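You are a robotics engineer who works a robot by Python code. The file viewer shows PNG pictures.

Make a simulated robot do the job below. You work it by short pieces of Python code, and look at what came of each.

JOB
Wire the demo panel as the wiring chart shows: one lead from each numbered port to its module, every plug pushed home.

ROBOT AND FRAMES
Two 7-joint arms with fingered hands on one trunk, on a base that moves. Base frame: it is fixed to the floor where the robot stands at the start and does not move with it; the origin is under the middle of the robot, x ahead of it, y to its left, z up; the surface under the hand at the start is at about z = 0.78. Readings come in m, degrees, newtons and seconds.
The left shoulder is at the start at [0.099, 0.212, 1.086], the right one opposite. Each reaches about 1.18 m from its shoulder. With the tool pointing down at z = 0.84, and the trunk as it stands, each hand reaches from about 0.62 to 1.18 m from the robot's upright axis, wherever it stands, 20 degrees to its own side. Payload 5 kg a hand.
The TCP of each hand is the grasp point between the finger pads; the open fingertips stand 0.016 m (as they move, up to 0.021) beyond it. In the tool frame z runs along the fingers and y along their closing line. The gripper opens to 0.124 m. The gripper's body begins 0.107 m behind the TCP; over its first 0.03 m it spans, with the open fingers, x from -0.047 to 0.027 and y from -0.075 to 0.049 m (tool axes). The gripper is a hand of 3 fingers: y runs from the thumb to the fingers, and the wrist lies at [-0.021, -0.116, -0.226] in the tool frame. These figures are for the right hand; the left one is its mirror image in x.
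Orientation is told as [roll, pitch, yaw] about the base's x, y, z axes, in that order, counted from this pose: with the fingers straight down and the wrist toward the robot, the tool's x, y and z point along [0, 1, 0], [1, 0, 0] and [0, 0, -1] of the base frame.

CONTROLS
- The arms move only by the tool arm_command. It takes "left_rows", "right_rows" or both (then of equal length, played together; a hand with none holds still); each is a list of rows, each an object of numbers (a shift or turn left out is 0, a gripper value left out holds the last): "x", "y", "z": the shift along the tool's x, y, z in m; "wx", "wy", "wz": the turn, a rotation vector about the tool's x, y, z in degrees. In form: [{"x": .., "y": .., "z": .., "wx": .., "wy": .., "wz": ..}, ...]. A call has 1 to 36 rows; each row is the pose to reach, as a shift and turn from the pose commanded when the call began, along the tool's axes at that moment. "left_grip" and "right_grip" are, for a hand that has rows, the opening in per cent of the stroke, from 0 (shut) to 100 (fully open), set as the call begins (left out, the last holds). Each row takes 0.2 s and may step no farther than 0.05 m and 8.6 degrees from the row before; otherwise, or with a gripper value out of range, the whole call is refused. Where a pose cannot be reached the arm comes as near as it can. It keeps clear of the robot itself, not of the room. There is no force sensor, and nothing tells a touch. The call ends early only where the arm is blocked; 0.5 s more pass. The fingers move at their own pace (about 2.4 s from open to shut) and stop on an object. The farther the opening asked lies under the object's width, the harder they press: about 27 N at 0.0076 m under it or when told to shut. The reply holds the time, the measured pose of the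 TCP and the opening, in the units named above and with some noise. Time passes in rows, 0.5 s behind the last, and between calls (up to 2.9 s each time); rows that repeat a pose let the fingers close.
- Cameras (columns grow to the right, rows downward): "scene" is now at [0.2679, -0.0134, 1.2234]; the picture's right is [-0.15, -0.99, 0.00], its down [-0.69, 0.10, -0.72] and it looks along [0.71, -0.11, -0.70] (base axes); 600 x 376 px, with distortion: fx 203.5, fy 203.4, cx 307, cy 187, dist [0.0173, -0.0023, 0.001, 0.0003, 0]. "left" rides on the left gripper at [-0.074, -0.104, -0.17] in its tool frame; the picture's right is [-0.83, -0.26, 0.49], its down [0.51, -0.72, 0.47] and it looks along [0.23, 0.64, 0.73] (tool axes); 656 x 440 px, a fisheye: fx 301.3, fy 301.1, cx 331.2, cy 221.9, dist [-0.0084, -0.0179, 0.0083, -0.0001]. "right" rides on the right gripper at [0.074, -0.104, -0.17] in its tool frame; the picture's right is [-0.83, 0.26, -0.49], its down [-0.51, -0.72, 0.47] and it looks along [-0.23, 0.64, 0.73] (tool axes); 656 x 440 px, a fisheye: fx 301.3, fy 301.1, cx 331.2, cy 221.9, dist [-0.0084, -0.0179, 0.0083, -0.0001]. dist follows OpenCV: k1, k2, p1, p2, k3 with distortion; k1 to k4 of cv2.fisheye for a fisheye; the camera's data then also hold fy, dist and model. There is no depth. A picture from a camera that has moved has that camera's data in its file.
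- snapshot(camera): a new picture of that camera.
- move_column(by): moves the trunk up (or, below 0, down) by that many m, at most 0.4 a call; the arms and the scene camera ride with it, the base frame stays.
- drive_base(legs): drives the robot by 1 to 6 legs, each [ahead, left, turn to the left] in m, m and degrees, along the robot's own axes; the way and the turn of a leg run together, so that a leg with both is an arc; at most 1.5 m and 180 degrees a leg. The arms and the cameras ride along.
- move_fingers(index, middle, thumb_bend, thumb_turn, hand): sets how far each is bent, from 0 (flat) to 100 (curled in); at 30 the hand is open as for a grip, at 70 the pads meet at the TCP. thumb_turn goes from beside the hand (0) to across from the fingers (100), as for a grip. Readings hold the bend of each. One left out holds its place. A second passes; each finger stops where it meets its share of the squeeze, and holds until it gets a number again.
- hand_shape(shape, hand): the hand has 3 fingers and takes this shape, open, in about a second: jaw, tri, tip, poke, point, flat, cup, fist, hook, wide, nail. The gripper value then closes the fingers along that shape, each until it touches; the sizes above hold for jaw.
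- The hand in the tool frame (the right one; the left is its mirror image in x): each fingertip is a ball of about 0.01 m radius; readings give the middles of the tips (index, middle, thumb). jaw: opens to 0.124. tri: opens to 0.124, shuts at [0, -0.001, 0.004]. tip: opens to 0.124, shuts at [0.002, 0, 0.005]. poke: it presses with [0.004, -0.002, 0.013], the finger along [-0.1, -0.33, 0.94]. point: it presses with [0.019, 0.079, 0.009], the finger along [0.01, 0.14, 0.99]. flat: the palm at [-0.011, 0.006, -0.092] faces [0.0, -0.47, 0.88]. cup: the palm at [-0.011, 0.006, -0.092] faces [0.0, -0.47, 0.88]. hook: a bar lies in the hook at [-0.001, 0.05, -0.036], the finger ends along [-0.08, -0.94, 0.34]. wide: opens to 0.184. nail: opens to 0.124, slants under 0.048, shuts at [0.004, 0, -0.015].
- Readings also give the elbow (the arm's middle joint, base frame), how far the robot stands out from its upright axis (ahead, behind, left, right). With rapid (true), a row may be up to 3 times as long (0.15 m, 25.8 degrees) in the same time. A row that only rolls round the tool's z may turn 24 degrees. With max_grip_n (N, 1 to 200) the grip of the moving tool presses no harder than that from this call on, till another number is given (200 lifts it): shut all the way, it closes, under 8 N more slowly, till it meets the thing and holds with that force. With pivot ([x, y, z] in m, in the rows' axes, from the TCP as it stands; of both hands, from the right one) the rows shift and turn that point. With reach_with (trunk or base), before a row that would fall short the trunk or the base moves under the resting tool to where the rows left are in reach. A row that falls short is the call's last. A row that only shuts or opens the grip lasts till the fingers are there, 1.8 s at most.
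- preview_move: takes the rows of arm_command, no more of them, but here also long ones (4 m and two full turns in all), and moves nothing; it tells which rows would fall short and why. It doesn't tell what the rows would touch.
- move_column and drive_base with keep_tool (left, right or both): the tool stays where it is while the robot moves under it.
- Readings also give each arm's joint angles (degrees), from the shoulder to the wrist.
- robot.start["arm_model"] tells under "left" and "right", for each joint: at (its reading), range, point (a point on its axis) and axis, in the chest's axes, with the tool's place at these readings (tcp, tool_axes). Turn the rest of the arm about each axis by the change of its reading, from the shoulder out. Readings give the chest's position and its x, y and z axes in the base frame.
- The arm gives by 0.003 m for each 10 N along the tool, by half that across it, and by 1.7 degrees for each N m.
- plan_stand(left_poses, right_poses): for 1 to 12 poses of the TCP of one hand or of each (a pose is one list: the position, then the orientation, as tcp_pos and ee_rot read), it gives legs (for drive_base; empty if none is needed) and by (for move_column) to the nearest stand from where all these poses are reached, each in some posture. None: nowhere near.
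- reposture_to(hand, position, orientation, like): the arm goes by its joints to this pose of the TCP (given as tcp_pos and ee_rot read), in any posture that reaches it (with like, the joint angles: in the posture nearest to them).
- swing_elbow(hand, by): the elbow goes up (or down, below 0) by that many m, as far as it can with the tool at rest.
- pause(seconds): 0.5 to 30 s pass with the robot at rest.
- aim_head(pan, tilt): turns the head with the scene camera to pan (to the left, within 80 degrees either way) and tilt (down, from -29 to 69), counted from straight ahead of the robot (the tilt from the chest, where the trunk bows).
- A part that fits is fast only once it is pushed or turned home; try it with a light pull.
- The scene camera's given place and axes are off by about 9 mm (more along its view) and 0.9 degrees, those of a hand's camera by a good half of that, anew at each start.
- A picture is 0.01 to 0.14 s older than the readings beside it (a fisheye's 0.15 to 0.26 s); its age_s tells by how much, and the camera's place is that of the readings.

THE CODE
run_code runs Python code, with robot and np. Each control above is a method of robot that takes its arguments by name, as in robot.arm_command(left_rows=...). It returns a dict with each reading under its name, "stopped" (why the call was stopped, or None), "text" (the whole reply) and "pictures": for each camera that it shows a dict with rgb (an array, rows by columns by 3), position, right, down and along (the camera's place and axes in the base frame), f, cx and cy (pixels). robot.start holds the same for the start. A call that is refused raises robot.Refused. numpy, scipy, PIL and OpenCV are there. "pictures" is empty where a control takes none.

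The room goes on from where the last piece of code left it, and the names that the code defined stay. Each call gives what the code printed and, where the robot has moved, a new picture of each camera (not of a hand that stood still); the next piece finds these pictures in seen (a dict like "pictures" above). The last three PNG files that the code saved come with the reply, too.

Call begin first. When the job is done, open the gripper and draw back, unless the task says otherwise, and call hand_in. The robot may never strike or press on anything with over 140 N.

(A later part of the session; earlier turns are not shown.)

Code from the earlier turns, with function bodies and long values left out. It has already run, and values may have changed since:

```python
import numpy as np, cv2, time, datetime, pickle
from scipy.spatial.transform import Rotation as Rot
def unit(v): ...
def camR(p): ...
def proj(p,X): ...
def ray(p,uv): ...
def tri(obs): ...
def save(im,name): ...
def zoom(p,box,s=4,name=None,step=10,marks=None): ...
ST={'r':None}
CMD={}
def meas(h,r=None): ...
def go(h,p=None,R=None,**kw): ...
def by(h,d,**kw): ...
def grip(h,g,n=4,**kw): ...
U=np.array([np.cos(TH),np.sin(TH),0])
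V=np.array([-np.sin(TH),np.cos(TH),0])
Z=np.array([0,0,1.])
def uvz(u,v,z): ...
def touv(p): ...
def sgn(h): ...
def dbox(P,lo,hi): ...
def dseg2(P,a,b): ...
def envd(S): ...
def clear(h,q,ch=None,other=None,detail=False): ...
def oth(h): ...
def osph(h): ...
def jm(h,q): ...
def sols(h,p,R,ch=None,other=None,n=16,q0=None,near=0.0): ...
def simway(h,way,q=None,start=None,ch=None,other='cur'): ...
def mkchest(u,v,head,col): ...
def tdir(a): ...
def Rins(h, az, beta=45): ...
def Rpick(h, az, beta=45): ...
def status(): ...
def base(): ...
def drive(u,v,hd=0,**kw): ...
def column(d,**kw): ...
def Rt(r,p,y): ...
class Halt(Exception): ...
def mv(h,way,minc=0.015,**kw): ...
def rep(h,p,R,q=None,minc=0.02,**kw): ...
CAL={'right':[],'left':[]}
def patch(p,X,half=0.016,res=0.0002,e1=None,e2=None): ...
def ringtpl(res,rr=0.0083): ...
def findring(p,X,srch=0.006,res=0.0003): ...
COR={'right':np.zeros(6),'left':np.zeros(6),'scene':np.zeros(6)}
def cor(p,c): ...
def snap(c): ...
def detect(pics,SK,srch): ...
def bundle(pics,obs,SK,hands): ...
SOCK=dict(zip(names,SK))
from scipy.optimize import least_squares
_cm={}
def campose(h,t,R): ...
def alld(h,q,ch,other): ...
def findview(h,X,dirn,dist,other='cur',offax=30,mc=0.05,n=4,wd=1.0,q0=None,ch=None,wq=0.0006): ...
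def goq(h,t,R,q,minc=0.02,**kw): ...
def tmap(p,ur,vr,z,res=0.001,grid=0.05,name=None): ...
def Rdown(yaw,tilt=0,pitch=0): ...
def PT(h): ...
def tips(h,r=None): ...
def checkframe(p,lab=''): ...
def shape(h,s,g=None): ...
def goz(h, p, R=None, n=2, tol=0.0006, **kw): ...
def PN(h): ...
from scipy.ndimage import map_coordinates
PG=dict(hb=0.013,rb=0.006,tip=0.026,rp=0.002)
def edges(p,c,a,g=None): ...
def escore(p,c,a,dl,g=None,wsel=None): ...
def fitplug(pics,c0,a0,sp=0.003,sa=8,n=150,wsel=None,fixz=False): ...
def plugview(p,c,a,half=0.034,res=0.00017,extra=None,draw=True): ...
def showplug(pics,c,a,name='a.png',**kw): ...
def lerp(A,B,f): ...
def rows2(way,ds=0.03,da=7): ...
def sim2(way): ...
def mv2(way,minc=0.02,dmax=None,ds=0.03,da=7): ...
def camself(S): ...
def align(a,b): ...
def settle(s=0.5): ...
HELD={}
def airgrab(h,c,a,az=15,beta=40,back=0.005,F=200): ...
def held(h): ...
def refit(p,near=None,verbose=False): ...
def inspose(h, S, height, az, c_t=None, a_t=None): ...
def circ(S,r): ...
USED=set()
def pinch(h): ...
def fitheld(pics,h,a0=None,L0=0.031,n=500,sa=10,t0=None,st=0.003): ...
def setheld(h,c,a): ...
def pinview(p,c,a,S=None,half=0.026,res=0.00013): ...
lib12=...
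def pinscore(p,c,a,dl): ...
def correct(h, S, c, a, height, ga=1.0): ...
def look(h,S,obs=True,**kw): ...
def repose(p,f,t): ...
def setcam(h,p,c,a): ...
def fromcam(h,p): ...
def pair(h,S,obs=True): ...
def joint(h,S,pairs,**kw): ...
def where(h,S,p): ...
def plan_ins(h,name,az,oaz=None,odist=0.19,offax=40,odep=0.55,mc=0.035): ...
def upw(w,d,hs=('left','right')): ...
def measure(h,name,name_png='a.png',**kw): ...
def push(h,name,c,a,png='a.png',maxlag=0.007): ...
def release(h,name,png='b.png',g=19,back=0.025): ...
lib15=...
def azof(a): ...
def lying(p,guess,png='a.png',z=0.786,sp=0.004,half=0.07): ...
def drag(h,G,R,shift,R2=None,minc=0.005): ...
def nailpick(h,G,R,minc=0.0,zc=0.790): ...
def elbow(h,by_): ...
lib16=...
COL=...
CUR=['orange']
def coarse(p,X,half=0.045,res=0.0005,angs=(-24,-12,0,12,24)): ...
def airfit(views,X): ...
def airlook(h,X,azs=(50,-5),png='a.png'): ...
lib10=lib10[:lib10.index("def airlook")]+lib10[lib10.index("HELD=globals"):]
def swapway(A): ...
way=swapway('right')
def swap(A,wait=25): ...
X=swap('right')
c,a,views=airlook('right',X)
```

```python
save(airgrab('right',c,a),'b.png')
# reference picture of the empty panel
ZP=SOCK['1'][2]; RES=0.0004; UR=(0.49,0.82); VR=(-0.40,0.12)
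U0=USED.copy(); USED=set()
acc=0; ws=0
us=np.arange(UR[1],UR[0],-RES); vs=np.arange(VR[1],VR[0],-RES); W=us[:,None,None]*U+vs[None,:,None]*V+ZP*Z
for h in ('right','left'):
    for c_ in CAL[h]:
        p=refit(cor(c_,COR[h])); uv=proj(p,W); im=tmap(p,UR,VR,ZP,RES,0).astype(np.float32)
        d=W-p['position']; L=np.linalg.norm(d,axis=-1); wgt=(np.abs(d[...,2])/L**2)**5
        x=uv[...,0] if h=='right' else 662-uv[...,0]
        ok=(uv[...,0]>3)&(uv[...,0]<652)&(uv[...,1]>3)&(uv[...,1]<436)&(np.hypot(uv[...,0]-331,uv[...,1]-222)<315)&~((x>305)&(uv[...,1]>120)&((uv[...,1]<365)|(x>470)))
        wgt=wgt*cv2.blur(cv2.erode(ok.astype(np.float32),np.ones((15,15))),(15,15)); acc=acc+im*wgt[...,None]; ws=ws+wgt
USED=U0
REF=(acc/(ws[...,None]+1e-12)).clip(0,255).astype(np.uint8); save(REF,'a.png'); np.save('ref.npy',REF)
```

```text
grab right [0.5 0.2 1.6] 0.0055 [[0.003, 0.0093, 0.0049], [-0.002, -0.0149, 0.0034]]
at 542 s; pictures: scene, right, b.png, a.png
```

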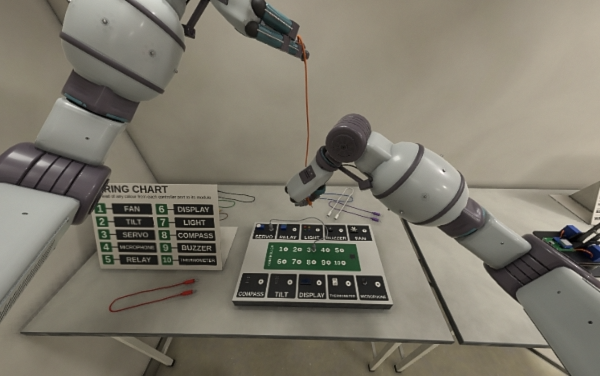

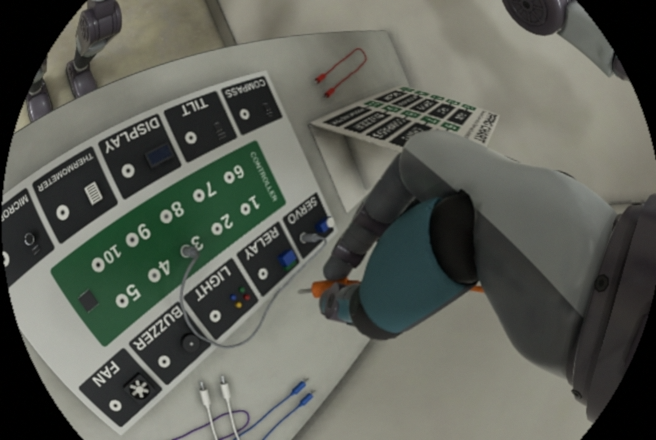

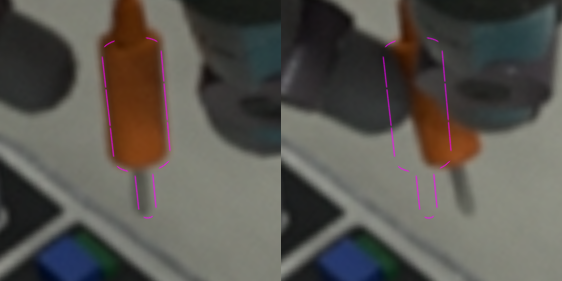

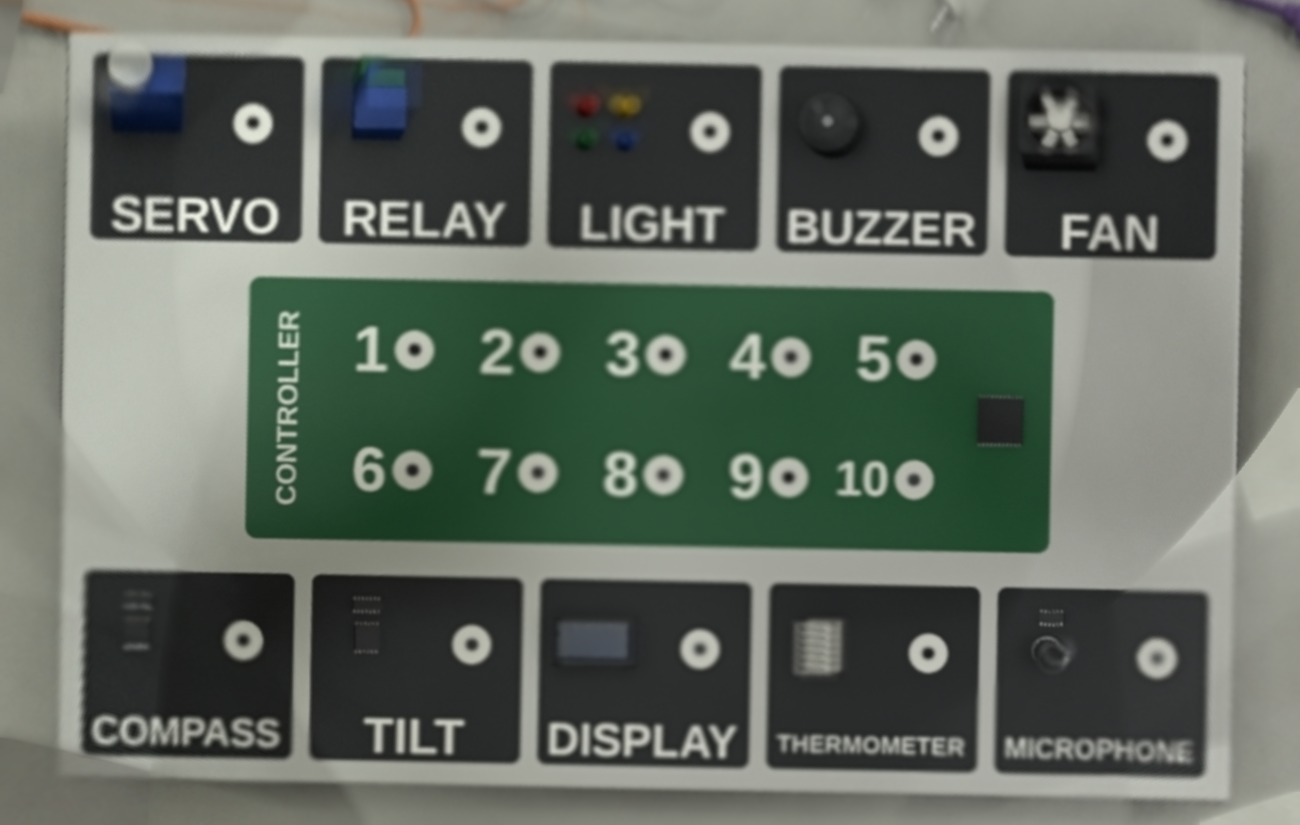

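```python
lib17=r'''
LPX=[(370,350),(497,352),(622,354),(747,357),(873,359),(368,470),(494,472),(619,475),(745,477),(860,479),(288,335),(287,410),(286,480),
(135,215),(195,217),(255,218),(365,219),(425,220),(485,221),(605,224),(660,225),(705,226),(815,227),(880,229),(945,230),(1085,232),(1135,233),
(125,730),(190,732),(255,733),(390,735),(440,736),(580,738),(645,740),(710,741),(810,744),(875,745),(935,746),(1040,748),(1105,750),
(250,278),(1053,293),(247,537),(1049,551),(310,241),(538,246),(767,251),(996,256),(303,575),(531,580),(759,585),(988,590),(92,238),(1215,258),(85,572),(1208,593),(312,66),(541,70),(770,74),(1000,78)]
LM=[]
for x,y in LPX:
    n=26; LM.append((uvz(UR[1]-y*RES,VR[1]-x*RES,ZP),REF[y-n:y+n+1,x-n:x+n+1,2].astype(np.float32)))
def findlm(p,X,T,srch=0.004):
    uv=proj(p,X)
    if not (10<uv[0]<p['rgb'].shape[1]-10 and 10<uv[1]<p['rgb'].shape[0]-10): return None,0
    im=patch(p,X,26*RES+srch,RES)[...,2].astype(np.float32)
    m=cv2.matchTemplate(im,T,cv2.TM_CCOEFF_NORMED); i,j=np.unravel_index(m.argmax(),m.shape)
    if i in (0,m.shape[0]-1) or j in (0,m.shape[1]-1): return None,0
    di=0.5*(m[i-1,j]-m[i+1,j])/(m[i-1,j]-2*m[i,j]+m[i+1,j]); dj=0.5*(m[i,j-1]-m[i,j+1])/(m[i,j-1]-2*m[i,j]+m[i,j+1])
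    c=(m.shape[0]-1)/2
    return X-V*(j+dj-c)*RES-U*(i+di-c)*RES,float(m[i,j])
def refit(p,near=None,verbose=False):
    Xs=[];uv=[];w=[]
    for n,X in SOCK.items():
        if n in USED: continue
        Y,s=findring(p,X,0.006)
        if s>0.87: Xs.append(X); uv.append(proj(p,Y)); w.append(1)
    nr=len(Xs)
    for X,T in LM:
        Y,s=findlm(p,X,T,0.006)
        if s>0.88: Xs.append(X); uv.append(proj(p,Y)); w.append(0.7)
    if len(Xs)<3: print('refit: few marks',len(Xs)); return p
    Xs=np.array(Xs); uv=np.array(uv); q={k:v for k,v in p.items() if k!='raw'}; w=np.array(w,float)
    if near is not None: w=w/(1+np.linalg.norm(Xs-near,axis=1)/0.12)
    sg=np.r_[[0.0008]*3,[0.003]*3]
    f=lambda x: np.r_[((proj(cor(q,x*sg),Xs)-uv)*w[:,None]/0.15).ravel(),x]
    o=least_squares(f,np.zeros(6),loss='soft_l1'); r=cor(q,o.x*sg)
    if verbose: print('refit',nr,len(Xs)-nr,(o.x*sg*1000)[:3].round(1),np.degrees(o.x*sg)[3:].round(2),'rms',(proj(r,Xs)-uv).std().round(2))
    return r
def first(h,name,az,oaz=None,odist=0.22,odep=0.65,run=True,**kw):
    # from the hanging station: both hands hold a plug; h inserts, the other watches
    o=oth(h); s=sgn(h); w=plan_ins(h,name,az,oaz=oaz,odist=odist,odep=odep,**kw); top='left' if CMD['left'][0][2]>CMD['right'][0][2] else 'right'; st=sgn(top)
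    way=[{top:(uvz(0.76,-0.14-0.15*st,1.22),Rins(top,30*st,50)),oth(top):(uvz(0.76,-0.14+0.07*st,1.07),Rins(oth(top),-15*st,42))},
         {h:(w[h][0]+0.05*U+0.12*Z,w[h][1]),o:(w[o][0]+0.03*U+0.14*Z,w[o][1])},w]
    print(sim2(way))
    if run: mv2(way,dmax=0.42,minc=0.012)
    return way
def second(h,name,az,oaz=None,odist=0.22,odep=0.65,run=True,**kw):
    o=oth(h); w=plan_ins(h,name,az,oaz=oaz,odist=odist,odep=odep,**kw)
    way=[{o:(CMD[o][0]+uvz(-0.03,-0.05*sgn(o),0.14),CMD[o][1])},upw(w,0.07*Z,[h]),upw(w,0.12*Z,[o]),w]
    print(sim2(way))
    if run: mv2(way,minc=0.012)
    return way
'''
open('lib17.py','w').write(lib17); exec(lib17)
for pr in ST['prs'][:1]:
    for p in pr: refit(p,SOCK['SERVO'],True)
first('right','5',15)
c,a=measure('right','5')
```

```text
refit 12 30 [-0.1 -0.1 -0.1] [-0.03 -0.02  0.04] rms 0.11
refit 1 12 [-0.   0.1  0.4] [-0.02 -0.04  0.07] rms 0.14
ins [ 44.  53. -37. 115.  91. -45. -86.] 0.0 {'table': (0.104, 'cam'), 'panel': (0.054, 'flange'), 'camself': (0.06, 'cam')}
view left cost 0.015 dist 0.241 dir [ 0.47 -0.68 -0.56] incam [0.67 0.03 0.75] clear 0.034 [ 52.  34. -50. 117.  25. -25. -20.]
obs tcp [ 0.744 -0.194  0.988]
{'clear': 0.022, 'what': 'left camself:cam row 0', 'ikerr': 0.0, 'jm': {'left': 24, 'right': 29}, 'dmax': 0.352, 'ql': [49.0, 32.0, -46.0, 117.0, 31.0, -27.0, -29.0], 'qr': [41.0, 50.0, -32.0, 115.0, 89.0, -49.0, -86.0]}
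mv2 [ 0.745 -0.192  0.988] [ 48.  31. -45. 117.  32. -27. -30.] [ 0.674 -0.246  0.885] [ 41.  50. -32. 115.  89. -48. -86.]
pin [ 2.4  2.5 10.2] axis [ 0.049  0.087 -0.995] s 2.8 [-0.4  0.6 -0.9  0.1  0.9] a_tool [ 0.55 -0.13  0.82]
at 550 s; pictures: scene, right, left, a.png
```

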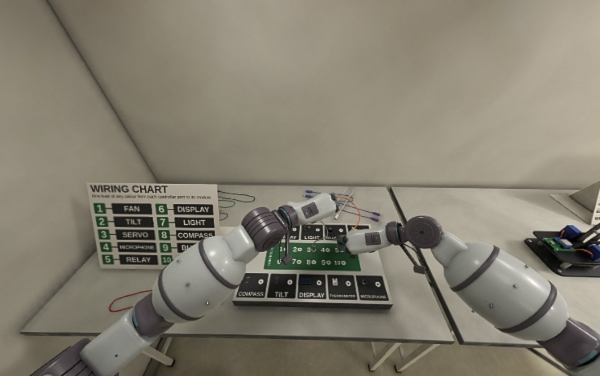

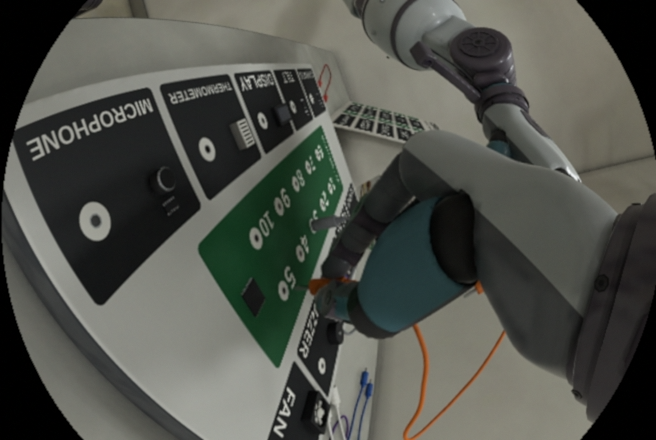

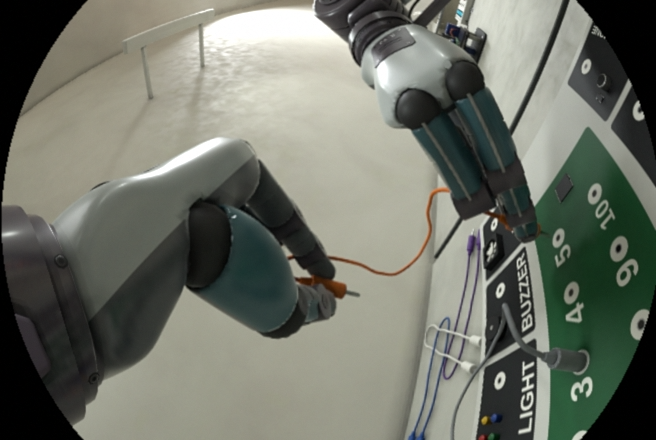

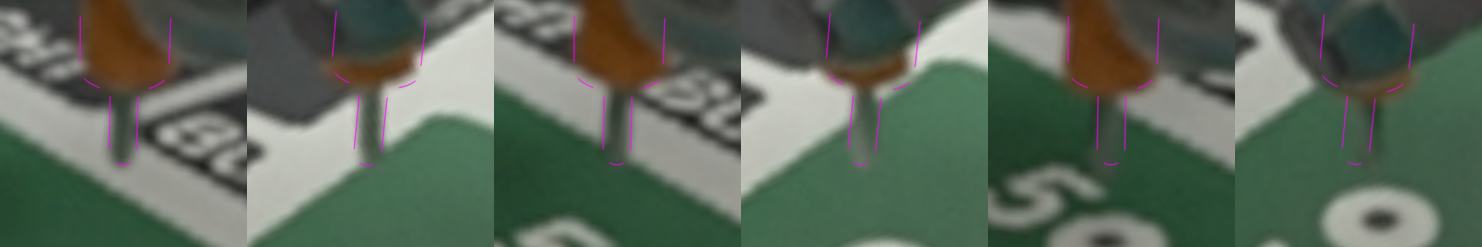

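```python
lib12=lib12.replace("0.0018*x[2]*e1","0.003*x[2]*e1").replace("PV=[]","PV=[]")
open('lib12.py','w').write(lib12); exec(lib12)
S=SOCK['5']; prs=ST['prs']+[pair('right',S)]; ims=[]
for pr in prs:
    pics=[repose(p,pr[0],prs[-1][0]) for p in pr]
    c,a,s,x=fitheld(pics,'right',n=400); print((touv(c+PG['tip']*a-S)*1000).round(1),touv(a).round(3),round(s,1),x.round(1))
    ims.append(np.vstack([pinview(p,c,a,half=0.022,res=0.00013) for p in pics]))
save(np.hstack(ims),'a.png'); print(ST['r']['right_fingertips'],ST['r']['right_width'])
```

```text
[2.4 2.3 9.9] [ 0.038  0.095 -0.995] 4.1 [ 0.   0.1 -0.6 -0.4  1. ]
[ 2.6  2.9 11.4] [ 0.036  0.112 -0.993] 3.6 [ 0.   0.2 -0.8 -0.3  0.4]
[12.4  2.7 15.8] [ 0.326  0.09  -0.941] 2.1 [-1.6 -0.5 -1.3  0.1 -0.7]
[13.1  3.5 15.6] [ 0.354  0.13  -0.926] 2.1 [-1.9 -0.3 -1.1 -0.3 -0.4]
[[0.0053, 0.0103, 0.0049], [-0.0132, -0.0021, -0.071], [0.0012, -0.0143, 0.0031]] 0.0045
at 550 s; pictures: scene, a.png
```

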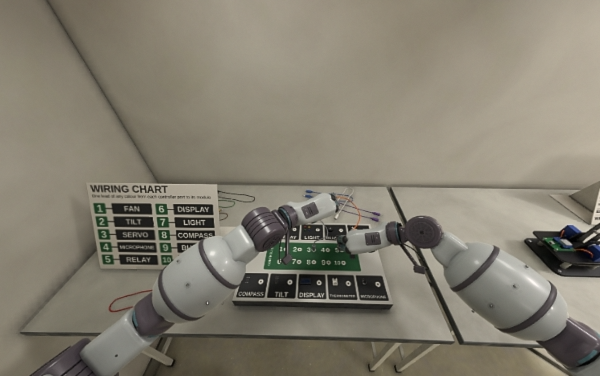

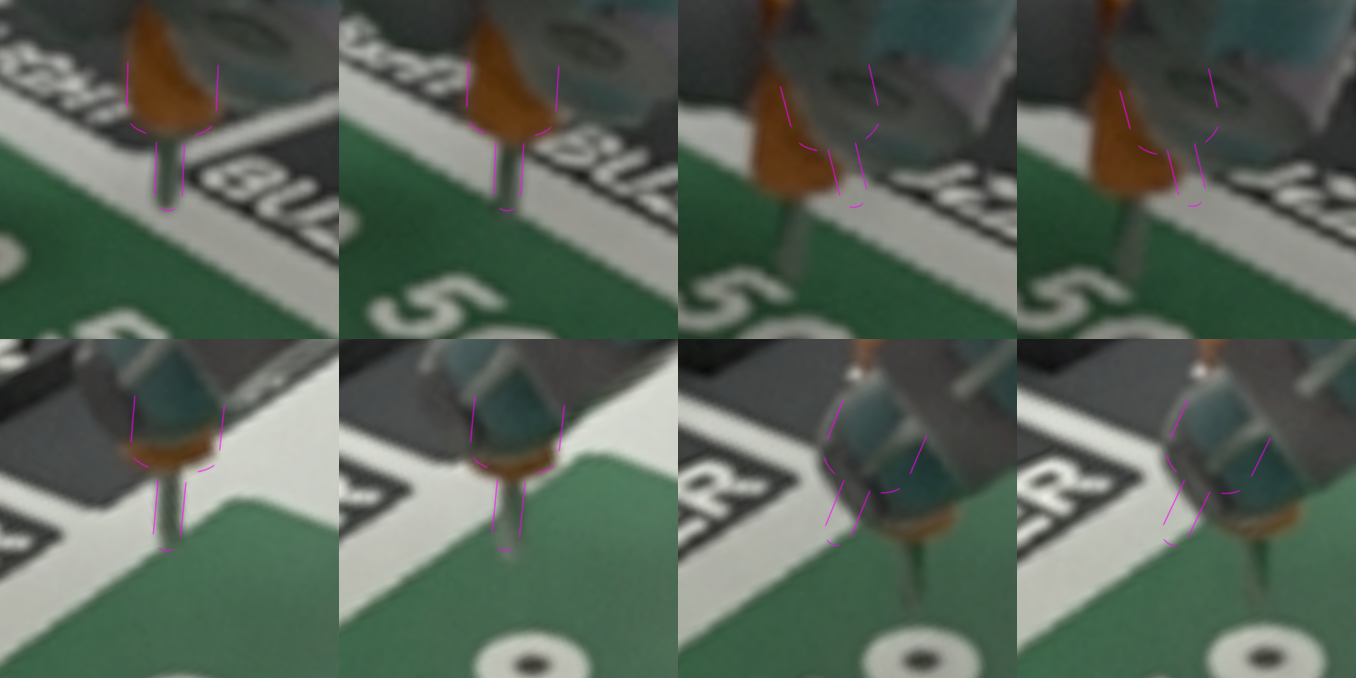

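```python
lib18=r'''
def tipcheck(pr,S,c,a):
    # sideways place of the pin where the white ring lies behind it, in each view
    A=[];b=[];out=[]
    for p in pr:
        v=unit(S-p['position']); hz=unit([v[0],v[1],0]); n=np.cross(Z,hz); tn=-v[2]/np.hypot(v[0],v[1])
        g=np.arange(-0.0056,0.00561,0.0001); D=np.array([0.0042,0.005,0.0058])
        uv=proj(p,S+D[:,None,None]*hz+g[None,:,None]*n).reshape(-1,2)
        I=map_coordinates(p['rgb'].astype(np.float32).mean(-1),[uv[:,1],uv[:,0]],order=3).reshape(3,-1).mean(0)
        best=(-9,0)
        for i in range(31,len(g)-31):
            ins=I[i-11:i+12].mean(); l=I[i-31:i-23].mean(); r=I[i+24:i+32].mean(); best=max(best,((min(l,r)*0.5+0.25*(l+r)-ins)/max(l,r),i))
        i=best[1]; lo=max(0,i-28); hi=min(len(g),i+29); bg=np.linspace(I[lo:lo+4].mean(),I[hi-4:hi].mean(),hi-lo); w=np.maximum(0,bg-I[lo:hi])**2
        off=float((g[lo:hi]*w).sum()/max(w.sum(),1e-9)); out.append((round(off*1000,1),round(float(best[0]),2)))
        pred=float((c+(PG['tip']-0.002)*a-S)@n)
        if best[0]>0.15: A.append(n[:2]); b.append(off-pred)
    A=np.array(A+[[0.15,0],[0,0.15]]); d=np.linalg.lstsq(A,np.r_[b,0,0],rcond=None)[0]
    return np.r_[d,0],out
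def measure(h,name,name_png='a.png',steps=(0.005,0.005),**kw):
    S=SOCK[name]; grip(h,0,n=1,max_grip_n=18,quiet=True); prs=[pair(h,S)]
    for dz in steps:
        by(h,[0,0,-dz],hold=1,quiet=True); prs.append(pair(h,S))
    c,a,pics=joint(h,S,prs,**kw); ST['prs']=prs
    save(np.hstack([pinview(p,c,a,half=0.016) for p in pics]),name_png); print(ST['r'][h+'_fingertips'][::2],ST['r'][h+'_width'])
    return c,a
def aim(h,name,c,a,png='a.png'):
    S=SOCK[name]; correct(h,S,c,a,0.007)
    pr=pair(h,S,False); c,a=fromcam(h,pr[0]); correct(h,S,c,a,0.0022,ga=0)
    pr=pair(h,S,False); c,a=fromcam(h,pr[0]); correct(h,S,c,a,0.0009,ga=0); ims=[]
    for k in range(3):
        pr=pair(h,S); c,a=fromcam(h,pr[0]); d,o=tipcheck(pr,S,c,a); tip=c+PG['tip']*a
        print('tip',(touv(tip-S)*1000).round(1),'seen',o,'fix',(touv(d)*1000).round(1)[:2])
        ims.append(np.vstack([pinview(p,c,a,half=0.016) for p in pr]))
        if np.linalg.norm(d)<0.004:
            P0=tip-0.031*a; a=unit(tip+d-P0); c=tip+d-PG['tip']*a; setcam(h,pr[0],c,a)
        e=c+PG['tip']*a-S
        if np.hypot(*e[:2])<0.0007 or k==2: break
        correct(h,S,c,a,0.0009,ga=0.7)
    return c,a,ims,np.hypot(*e[:2]),o
def press(h,name,c,a,ims,png='a.png',maxlag=0.007):
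    S=SOCK[name]; z0=(c+PG['tip']*a-S)[2]; tot=0; log=[]
    for dz in (0.005,0.005,0.005,0.004,0.003,0.002,0.002,0.002):
        by(h,[0,0,-dz],ds=0.002,hold=1,quiet=True,**(dict(grip=0,max_grip_n=200) if len(log)==1 else {})); tot+=dz
        pr=pair(h,S,len(log)==1); c,a=fromcam(h,pr[0]); e=touv(c+PG['tip']*a-S); lag=e[2]-(z0-tot)
        if len(log)==1: ims.append(np.vstack([pinview(p,c,a,half=0.016) for p in pr]))
        log.append((np.round(e*1000,1).tolist(),round(float(lag)*1000,1)))
        if (lag>maxlag and len(log)>1 and e[2]*1000>log[-2][0][2]-1.0) or lag>0.011 or (lag>0.004 and e[2]>-0.003) or e[2]<-0.018: break
    pr=pair(h,S); ims.append(np.vstack([pinview(p,c,a,half=0.016) for p in pr]))
    print(log,ST['r'][h+'_width']); save(np.hstack(ims),png); ST['lag']=lag
def push(h,name,c,a,png='a.png'):
    c,a,ims,e,o=aim(h,name,c,a)
    if e>0.0011 or max(x[1] for x in o)<0.15: save(np.hstack(ims),png); print('NOT PRESSED'); ST['aim']=(c,a); return False
    press(h,name,c,a,ims,png); return True
'''
open('lib18.py','w').write(lib18); exec(lib18)
grip('left',0,n=0,max_grip_n=10,quiet=True); print(ST['r']['left_fingertips'][::2],ST['r']['left_width'])
by('right',[0,0,0.02],hold=1,quiet=True)
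c,a=measure('right','5',steps=(0.003,0.003))
```

```text
[[-0.003, 0.0103, 0.0047], [0.0027, -0.0133, 0.0033]] 0.003
pin [ 7.1  4.4 26.1] axis [ 0.13   0.215 -0.968] s 2.3 [-0.6  0.9 -0.1 -0.3  1.1] a_tool [ 0.46 -0.02  0.89]
[[0.0037, 0.0046, 0.0054], [-0.0022, -0.0108, 0.0048]] 0.0
at 561 s; pictures: scene, right, a.png
```

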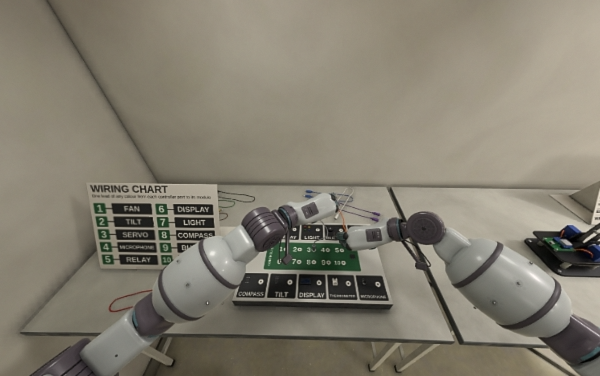

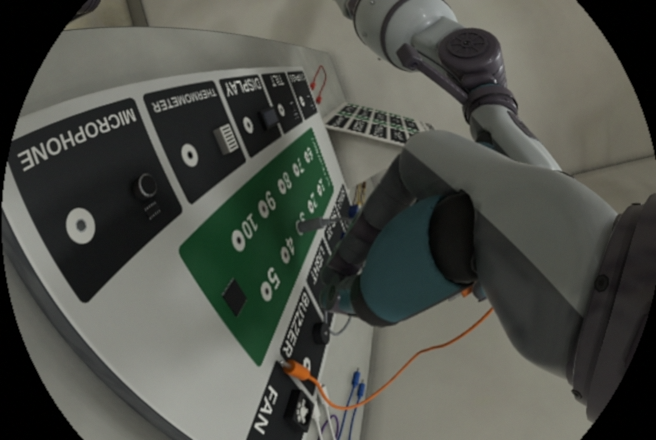

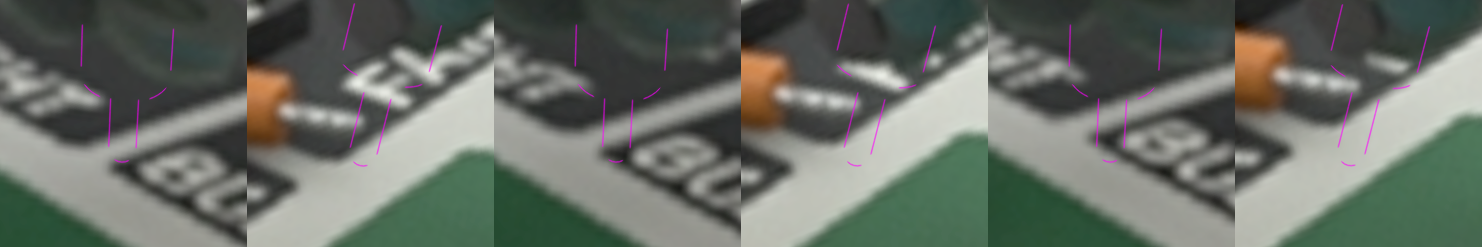

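```python
grip('left',0,n=0,max_grip_n=6,quiet=True)
grip('right',35,n=1,max_grip_n=200,quiet=True)
mv('right',(CMD['right'][0]+uvz(-0.04,-0.05,0.06),CMD['right'][1]),quiet=True)
X=pinch('left')+0.01*held('left')[1]
t,R,q=findview('right',X,tdir(100)+0.1*Z,0.2,offax=35,mc=0.04,wq=0.002,n=2)
print(touv(t)); print(simway('right',[(t,R)]))
pL=snap('left'); print(ST['r']['left_fingertips'],ST['r']['left_width'])
save(zoom(pL,(280,240,380,330),5),'a.png')
```

```text
view right cost 0.017 dist 0.198 dir [-0.14  0.99  0.08] incam [-0.58 -0.06  0.82] clear 0.043 [ 61.  19. -17.  59. 130. -75. -87.]
[ 0.88603575 -0.21147534  0.98971749]
{'clear': 0.028, 'what': 'camself:cam', 'ikerr': np.float64(0.0), 'jm': 27, 'q': array([ 62.,  22., -23.,  59., 136., -72., -90.])}
[[-0.0031, 0.0117, 0.0056], [0.0127, -0.0034, -0.0708], [0.0039, -0.0148, 0.0022]] 0.002
at 566 s; pictures: scene, right, a.png
```

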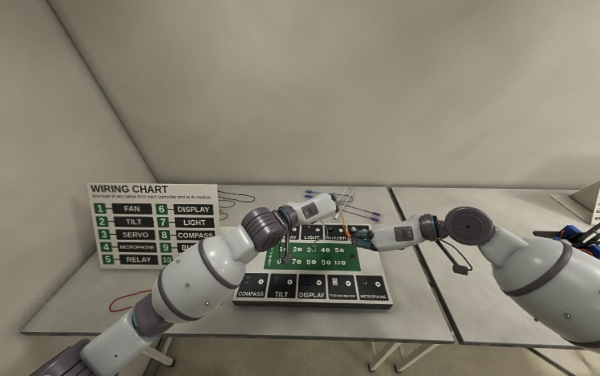

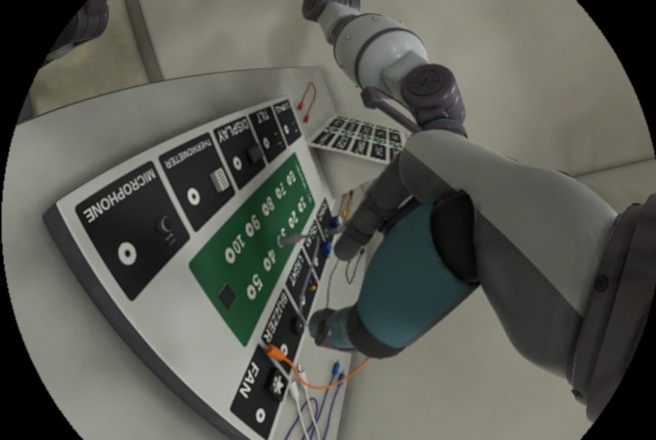

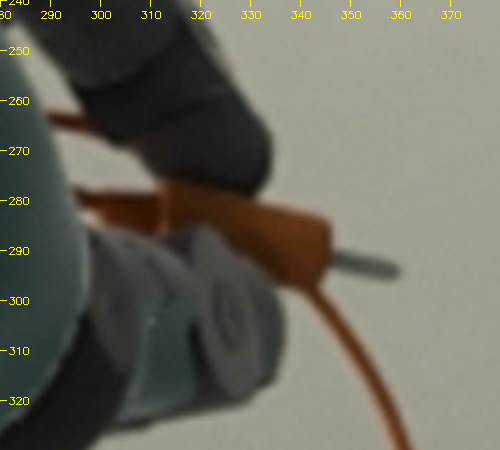

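```python
lib10=lib10.replace("back=0.005,F=200","back=0.004,F=8,deep=0.0012").replace("pg=c-back*a-Rg@PT(h)","fw=unit(Rg[:,2]-(Rg[:,2]@a)*a); pg=c-back*a+deep*fw-Rg@PT(h)").replace("grip(h,0,n=4,max_grip_n=8,quiet=True); grip(h,0,n=2,max_grip_n=F,quiet=True)","grip(h,0,n=5,max_grip_n=F,quiet=True)").replace("e=goz(h,pg,ds=0.01)","e=goz(h,pg,ds=0.01,n=3,tol=0.0008)")
open('lib10.py','w').write(lib10); exec(lib10)
mv('right',(uvz(0.62,-0.36,1.06),Rins('right',30,45)),quiet=True)
grip('left',0,n=0,max_grip_n=8,quiet=True)
mv('left',[(uvz(0.76,-0.24,1.15),Rins('left',-50,52)),(uvz(0.75,-0.25,1.30),Rins('left',-65,58))],ds=0.015,quiet=True,minc=0.01)
settle(1)
mv('left',(uvz(0.74,-0.11,1.41),Rins('left',-70,60)),ds=0.007,quiet=True,minc=0.01)
mv('right',(uvz(0.655,-0.19,1.06),Rins('right',40,50)),quiet=True); settle(25)
def guess(A):
    B=oth(A); X=pinch(B)+uvz(-0.02,-0.015*sgn(A),-0.39)
    pa=snap(A); ca=coarse(pa,X,0.07)
    d=ray(pa,ca[1]); Y=pa['position']+d*((X-pa['position'])@d); print('guess',touv(X).round(3),touv(Y).round(3),round(float(ca[0]),1))
    return Y if ca[0]>0.8 else X
c,a,views=airlook('right',guess('right'))
```

```text
guess [ 0.724 -0.128  1.018] [ 0.711 -0.123  1.014] 1.1
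hang [ 0.7103 -0.1288  1.0202] [-0.006 -0.021 -1.   ] 5.96 coarse [1.9, 1.7] [array([1. , 0.4]), array([-1. ,  0.1])] moved [-1. -5.  7.]
at 612 s; pictures: scene, right, left, a.png
```

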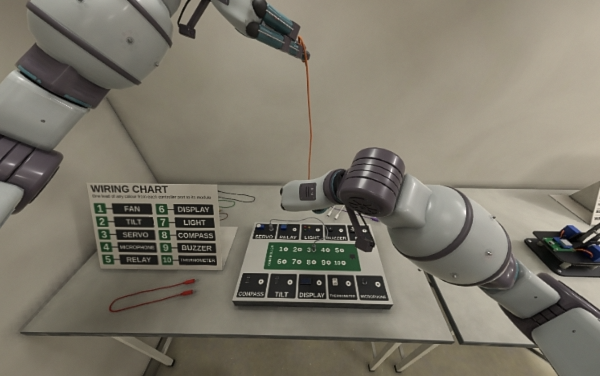

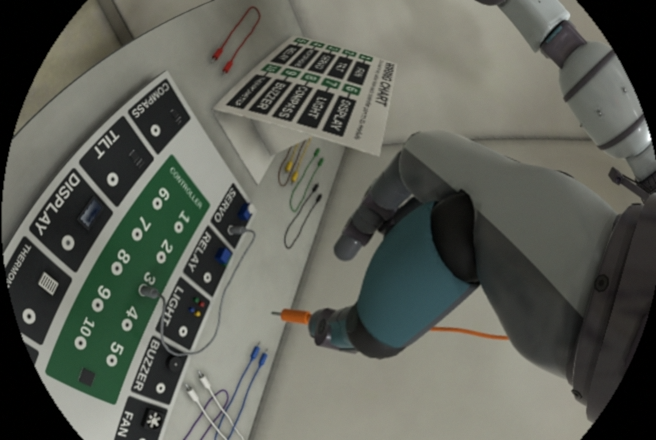

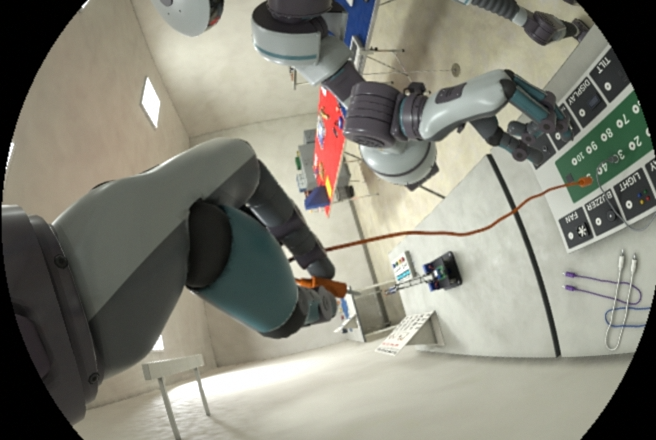

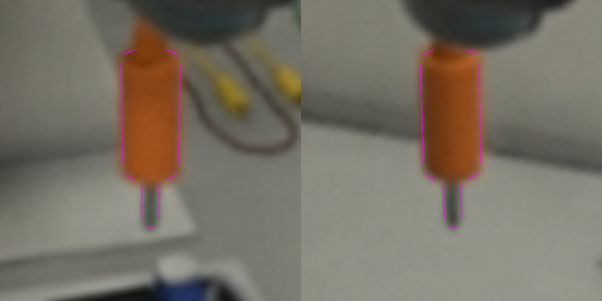

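```python
lib19=r'''
def PT(h): return np.array([0.0013*sgn(h),-0.0011,0.004])
def truepose(h,p):
    # tool pose from a picture tied to the panel
    Rc=camR(p)@Rot.from_rotvec(COR[h][3:]).as_matrix().T; pos=p['position']-Rc@COR[h][:3]
    R=Rc@_cm[h][1].T; return pos-R@_cm[h][0],R
def airlook(h,X,azs=(50,-5),png='a.png'):
    views=[]
    for az in azs:
        az*=sgn(h); mv(h,(X+0.07*Z-0.06*tdir(az),Rins(h,az,42)),hold=1,quiet=True,minc=0.0); settle(); views.append(refit(snap(h)))
    c,a=airfit(views,X); showplug(views,c,a,name=png,half=0.03,res=0.0002)
    return c,a,views
def airgrab(h,c,a,views,az=18,beta=39,back=0.004,F=8,deep=0.001,png='b.png'):
    az*=sgn(h); Rg=align(-Z,a)@Rins(h,az,beta); fw=unit(Rg[:,2]-(Rg[:,2]@a)*a)
    tgt=lambda c: c-back*a+deep*fw-Rg@PT(h)
    mv(h,[(tgt(c)-0.045*tdir(az)+0.012*Z,Rg)],grip=25,quiet=True,minc=0.0,max_grip_n=200)
    go(h,tgt(c),ds=0.01,hold=1,quiet=True); settle(); p0=refit(snap(h))
    c2,a2,s=fitplug(views+[p0],c,a,sp=0.0008,sa=3,n=30); dc=touv(c2-c)*1000
    if np.linalg.norm(dc)<4: c=c2
    for k in range(3):
        e=tgt(c)-truepose(h,p0)[0]
        if np.linalg.norm(e)<0.0007 or np.linalg.norm(e)>0.008: break
        by(h,e*0.9,hold=1,quiet=True); settle(); p0=refit(snap(h))
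    e=tgt(c)-truepose(h,p0)[0]; t,R=meas(h)
    grip(h,0,n=5,max_grip_n=F,quiet=True); p1=refit(snap(h))
    at=unit(R.T@a+np.array([0,-0.18,0])); HELD[h]=(PT(h)+back*at,at)
    print('grab',h,'refit',dc.round(1),'err',(touv(e)*1000).round(1),ST['r'][h+'_width'],ST['r'][h+'_fingertips'][::2])
    save(np.hstack([plugview(p0,c,a,0.028,0.0002),plugview(p1,c,a,0.028,0.0002)]),png)
def measure(h,name,name_png='a.png',steps=(0.005,0.005),**kw):
    S=SOCK[name]; prs=[pair(h,S)]
    for dz in steps:
        by(h,[0,0,-dz],hold=1,quiet=True); prs.append(pair(h,S))
    c,a,pics=joint(h,S,prs,**kw); ST['prs']=prs
    save(np.hstack([pinview(p,c,a,half=0.016) for p in pics]),name_png); print(ST['r'][h+'_fingertips'][::2],ST['r'][h+'_width'])
    return c,a
'''
open('lib19.py','w').write(lib19); exec(lib19)
views=[refit(p,None,True) for p in views]; c,a=airfit(views,c)
airgrab('right',c,a,views)
first('right','5',15)
c,a=measure('right','5')
```

```text
refit 17 44 [ 0.5 -1.   0.2] [-0.1   0.03  0.09] rms 0.08
refit 16 46 [ 0.1 -1.4 -1. ] [-0.08 -0.03  0.23] rms 0.06
hang [ 0.7097 -0.1282  1.0201] [-0.005 -0.016 -1.   ] 6.02 coarse [1.9, 1.7] [array([-0.4, -0.1]), array([ 0.4, -0. ])] moved [-1.  1. -0.]
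grab right refit [-0.  0.  0.] err [0.1 0.  0.1] 0.0086 [[0.0022, 0.0126, 0.0051], [-0.0001, -0.0134, 0.003]]
ins [ 44.  54. -38. 115.  90. -43. -86.] 0.0002 {'table': (0.102, 'cam'), 'panel': (0.053, 'cam'), 'camself': (0.062, 'cam')}
view left cost 0.015 dist 0.240 dir [ 0.47 -0.68 -0.56] incam [0.67 0.03 0.75] clear 0.034 [ 53.  34. -50. 117.  25. -25. -21.]
obs tcp [ 0.744 -0.195  0.988]
{'clear': 0.034, 'what': 'left camself:cam row 0', 'ikerr': 0.0002, 'jm': {'left': 24, 'right': 26}, 'dmax': 0.356, 'ql': [57.0, 37.0, -56.0, 117.0, 18.0, -23.0, -10.0], 'qr': [42.0, 52.0, -35.0, 115.0, 88.0, -46.0, -86.0]}
mv2 [ 0.744 -0.193  0.986] [ 55.  36. -53. 118.  20. -23. -14.] [ 0.674 -0.246  0.885] [ 42.  52. -35. 116.  88. -46. -86.]
pin [-10.4  -2.9  23.5] axis [-0.273 -0.099 -0.957] s 3.4 [ 1.7 -0.2  0.5 -1.  -1. ] a_tool [ 0.81 -0.19  0.55]
[[0.0028, 0.0111, 0.0045], [0.0011, -0.0132, 0.0036]] 0.0086
at 632 s; pictures: scene, right, left, b.png, a.png
```

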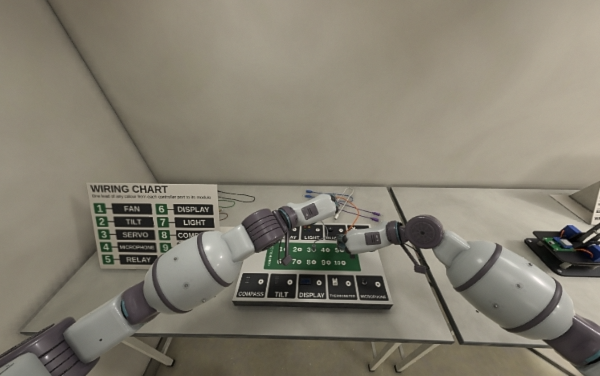

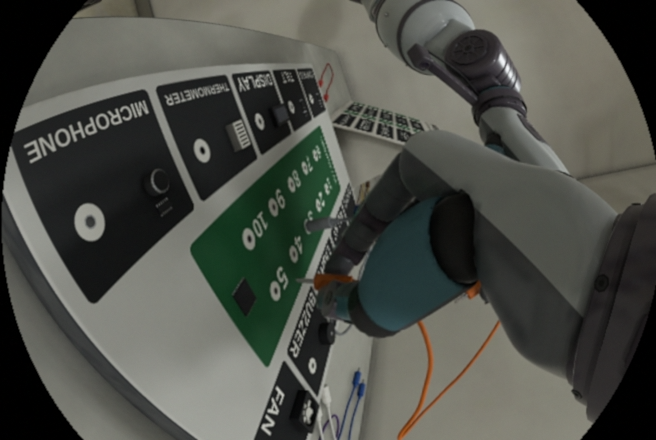

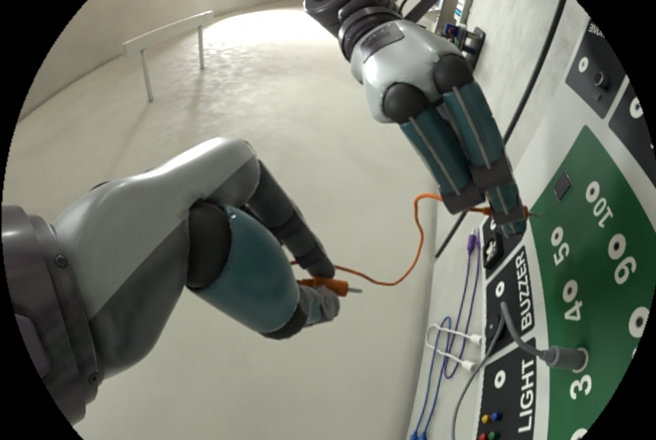

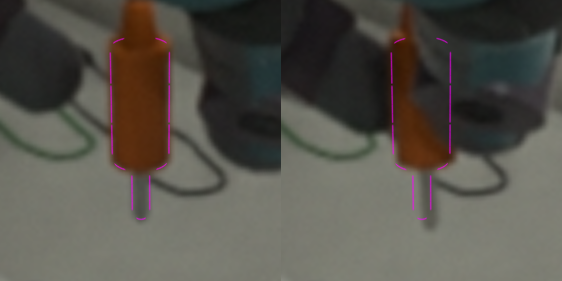

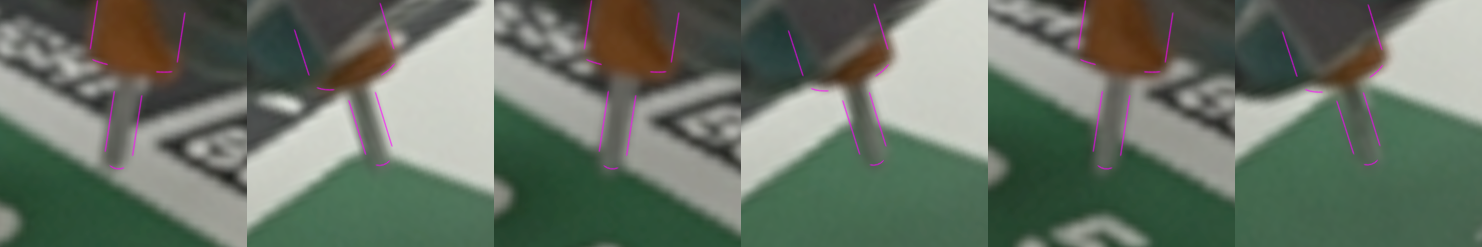

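```python
lib20=r'''
LP=0.030
def ades(h,a):
    at=meas(h)[1].T@a; b=np.degrees(np.arctan2(sgn(h)*at[0],at[2])); b2=np.radians(np.clip(b,27,43)); r=np.hypot(at[0],at[2])
    return meas(h)[1]@np.array([sgn(h)*r*np.sin(b2),at[1],r*np.cos(b2)])
def correct(h,S,c,a,height,ga=1.0):
    t,R=meas(h); tip=c+PG['tip']*a
    Q=Rot.from_rotvec(Rot.from_matrix(align(ades(h,a),-Z)).as_rotvec()*ga).as_matrix()
    a2=Q@a; tn=S-a2*(height+0.001)/abs(a2[2])-0.001*Z+Q@(t-tip)
    setheld(h,c,a)
    return go(h,CMD[h][0]+(tn-t),Q@CMD[h][1],hold=1,ds=0.01,da=4,quiet=True)
def miss(S,c,a):
    tip=c+PG['tip']*a; return (tip+a*(tip[2]-S[2]+0.001)/abs(a[2])-S)[:2]
def aim(h,name,c,a):
    S=SOCK[name]; correct(h,S,c,a,0.008)
    pr=pair(h,S,False); c,a=fromcam(h,pr[0]); correct(h,S,c,a,0.0025,ga=0)
    pr=pair(h,S,False); c,a=fromcam(h,pr[0]); correct(h,S,c,a,0.0009,ga=0); ims=[]
    for k in range(3):
        pr=pair(h,S); c,a=fromcam(h,pr[0]); d,o=tipcheck(pr,S,c,a); tip=c+PG['tip']*a
        print('tip',(touv(tip-S)*1000).round(1),'seen',o,'fix',(touv(d)*1000).round(1)[:2],'axis',touv(a).round(2))
        ims.append(np.vstack([pinview(p,c,a,half=0.016) for p in pr]))
        if np.linalg.norm(d)<0.004:
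            P0=tip-LP*a; a=unit(tip+d-P0); c=tip+d-PG['tip']*a; setcam(h,pr[0],c,a)
        e=np.linalg.norm(miss(S,c,a))
        if e<0.0007 or k==2: break
        correct(h,S,c,a,0.0009,ga=0.5)
    return c,a,ims,e,o
def press(h,name,c,a,ims,png='a.png',maxlag=0.007):
    S=SOCK[name]; tip=c+PG['tip']*a; z0=(tip-S)[2]
    if np.hypot(*a[:2])>0.06:
        by(h,a*(z0+0.0025)/abs(a[2]),ds=0.002,hold=1,quiet=True)
        P0=tip-LP*a+a*(z0+0.0025)/abs(a[2]); sh=S-P0; sh[2]=0
        by(h,sh,ds=0.002,hold=1,quiet=True); pr=pair(h,S)
        c,a=fromcam(h,pr[0]); P0=c+(PG['tip']-LP)*a; a=-Z; c=P0+(LP-PG['tip'])*a; setcam(h,pr[0],c,a); z0=(c+PG['tip']*a-S)[2]
        ims.append(np.vstack([pinview(p,c,a,half=0.016) for p in pr])); print('swung',(touv(sh)*1000).round(1),(touv(c+PG['tip']*a-S)*1000).round(1))
    tot=0; log=[]
    for dz in (0.005+min(0,z0),0.005,0.005,0.004,0.003,0.002,0.002,0.002):
        dz=max(dz,0.001)
        by(h,[0,0,-dz],ds=0.002,hold=1,quiet=True,**(dict(grip=0,max_grip_n=200) if len(log)==1 else {})); tot+=dz
        pr=pair(h,S,len(log)==1); c,a=fromcam(h,pr[0]); e=touv(c+PG['tip']*a-S); lag=e[2]-(z0-tot)
        if len(log)==1: ims.append(np.vstack([pinview(p,c,a,half=0.016) for p in pr]))
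        log.append((np.round(e*1000,1).tolist(),round(float(lag)*1000,1)))
        if (lag>maxlag and len(log)>1 and e[2]*1000>log[-2][0][2]-1.0) or lag>0.011 or (lag>0.004 and e[2]>-0.003) or e[2]<-0.018: break
    pr=pair(h,S); ims.append(np.vstack([pinview(p,c,a,half=0.016) for p in pr]))
    print(log,ST['r'][h+'_width']); save(np.hstack(ims),png); ST['lag']=lag
'''
open('lib20.py','w').write(lib20); exec(lib20)
c,a,ims,e,o=aim('right','5',c,a); print(e)
save(np.hstack(ims),'a.png')
```

```text
tip [ 0.4 -0.7  1.1] seen [(-0.7, 0.4), (0.3, 0.45)] fix [-0.2  0.2] axis [-0.21 -0.07 -0.98]
0.0006883262483296307
at 636 s; pictures: scene, right, a.png
```

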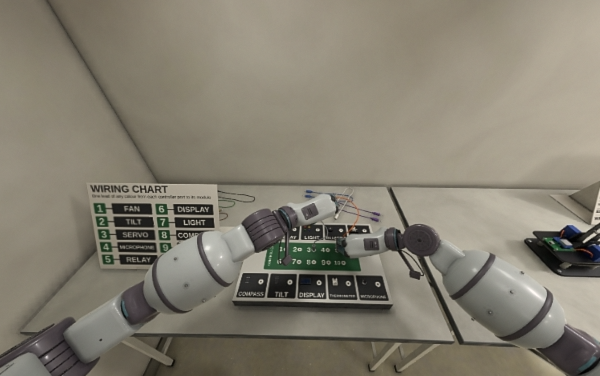

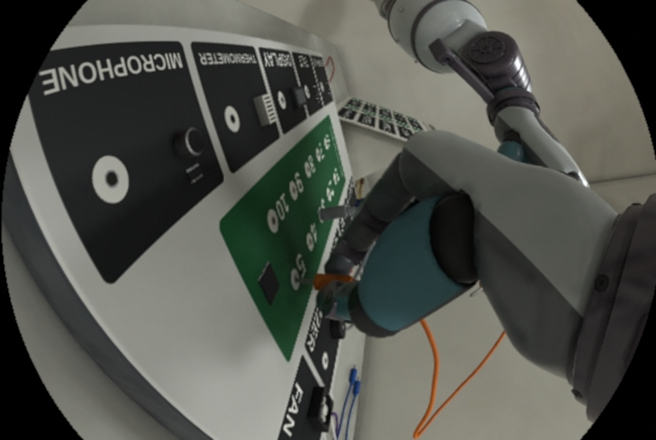

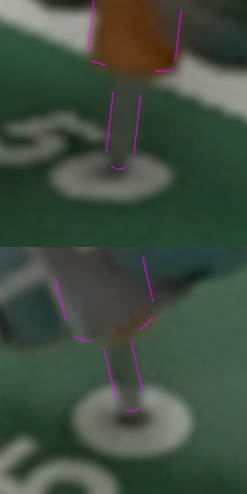

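```python
press('right','5',c,a,ims)
```

```text
swung [-5.9 -1.1  0. ] [ 0.6  0.4 -2.9]
[([-0.1, 0.4, -3.9], 1.1), ([-0.4, 1.0, -8.1], 1.9), ([-0.2, 0.9, -10.1], 4.9), ([0.6, 0.5, -13.9], 5.1), ([0.3, 0.5, -15.8], 6.2), ([0.2, 0.5, -16.1], 7.9)] 0.006
at 647 s; pictures: scene, right, a.png
```

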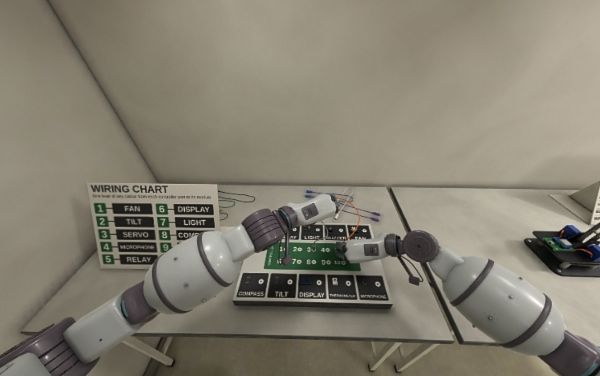

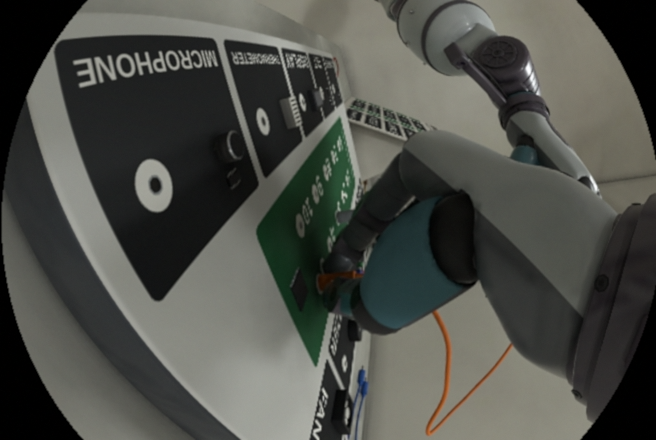

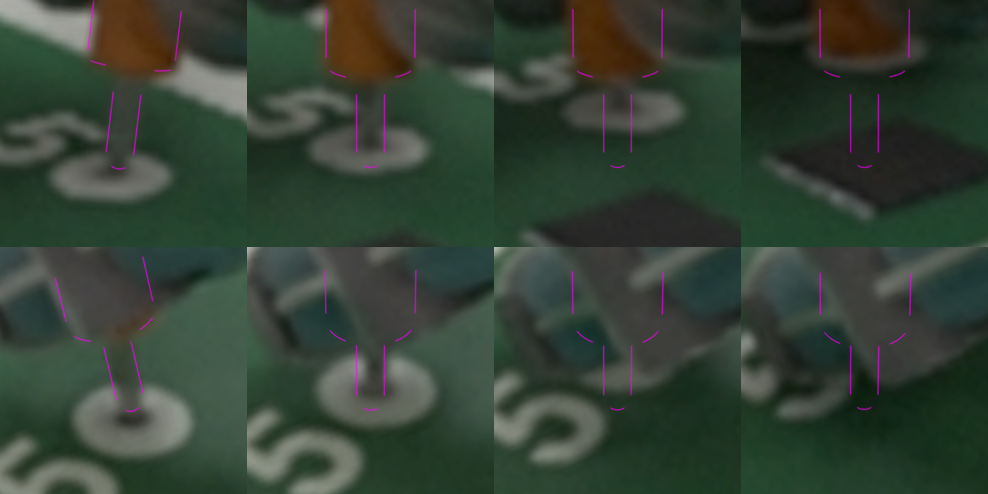

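```python
exec(lib15)
release('right','5')
second('left','RELAY',-10)
c,a=measure('left','RELAY')
```

```text
seat 5 [-0.1  0.3 13.1] [ 0.003 -0.005 -1.   ] 4.3
ins [ 120.   41. -133.  105.   74.    9.  -33.] 0.0 {'table': (0.103, 'cam'), 'panel': (0.053, 'cam'), 'chart': (0.034, 'wrist'), 'camself': (0.105, 'cam')}
view right cost 0.002 dist 0.225 dir [ 0.46  0.7  -0.54] incam [-0.65  0.03  0.76] clear 0.035 [ 55.  36. -44. 102.  62. -19. -45.]
obs tcp [ 0.855 -0.133  0.96 ]
{'clear': 0.039, 'what': 'right panel:bulge1 row 25', 'ikerr': 0.0001, 'jm': {'left': 26, 'right': 14}, 'dmax': 0.299, 'ql': [99.0, 49.0, -104.0, 105.0, 103.0, -10.0, -74.0], 'qr': [51.0, 32.0, -37.0, 102.0, 64.0, -24.0, -52.0]}
mv2 [ 0.769 -0.071  0.887] [ 82.  50. -82. 105.  91. -22. -71.] [ 0.856 -0.134  0.959] [ 51.  32. -38. 101.  65. -24. -53.]
pin [ 2.  -2.2 18.3] axis [ 0.068 -0.039 -0.997] s 4.6 [ 0.4  0.2 -0.5 -0.4  0.6] a_tool [-0.55 -0.18  0.81]
[[-0.004, 0.0118, 0.006], [0.0015, -0.0135, 0.0042]] 0.0027
at 661 s; pictures: scene, right, left, b.png, a.png
```

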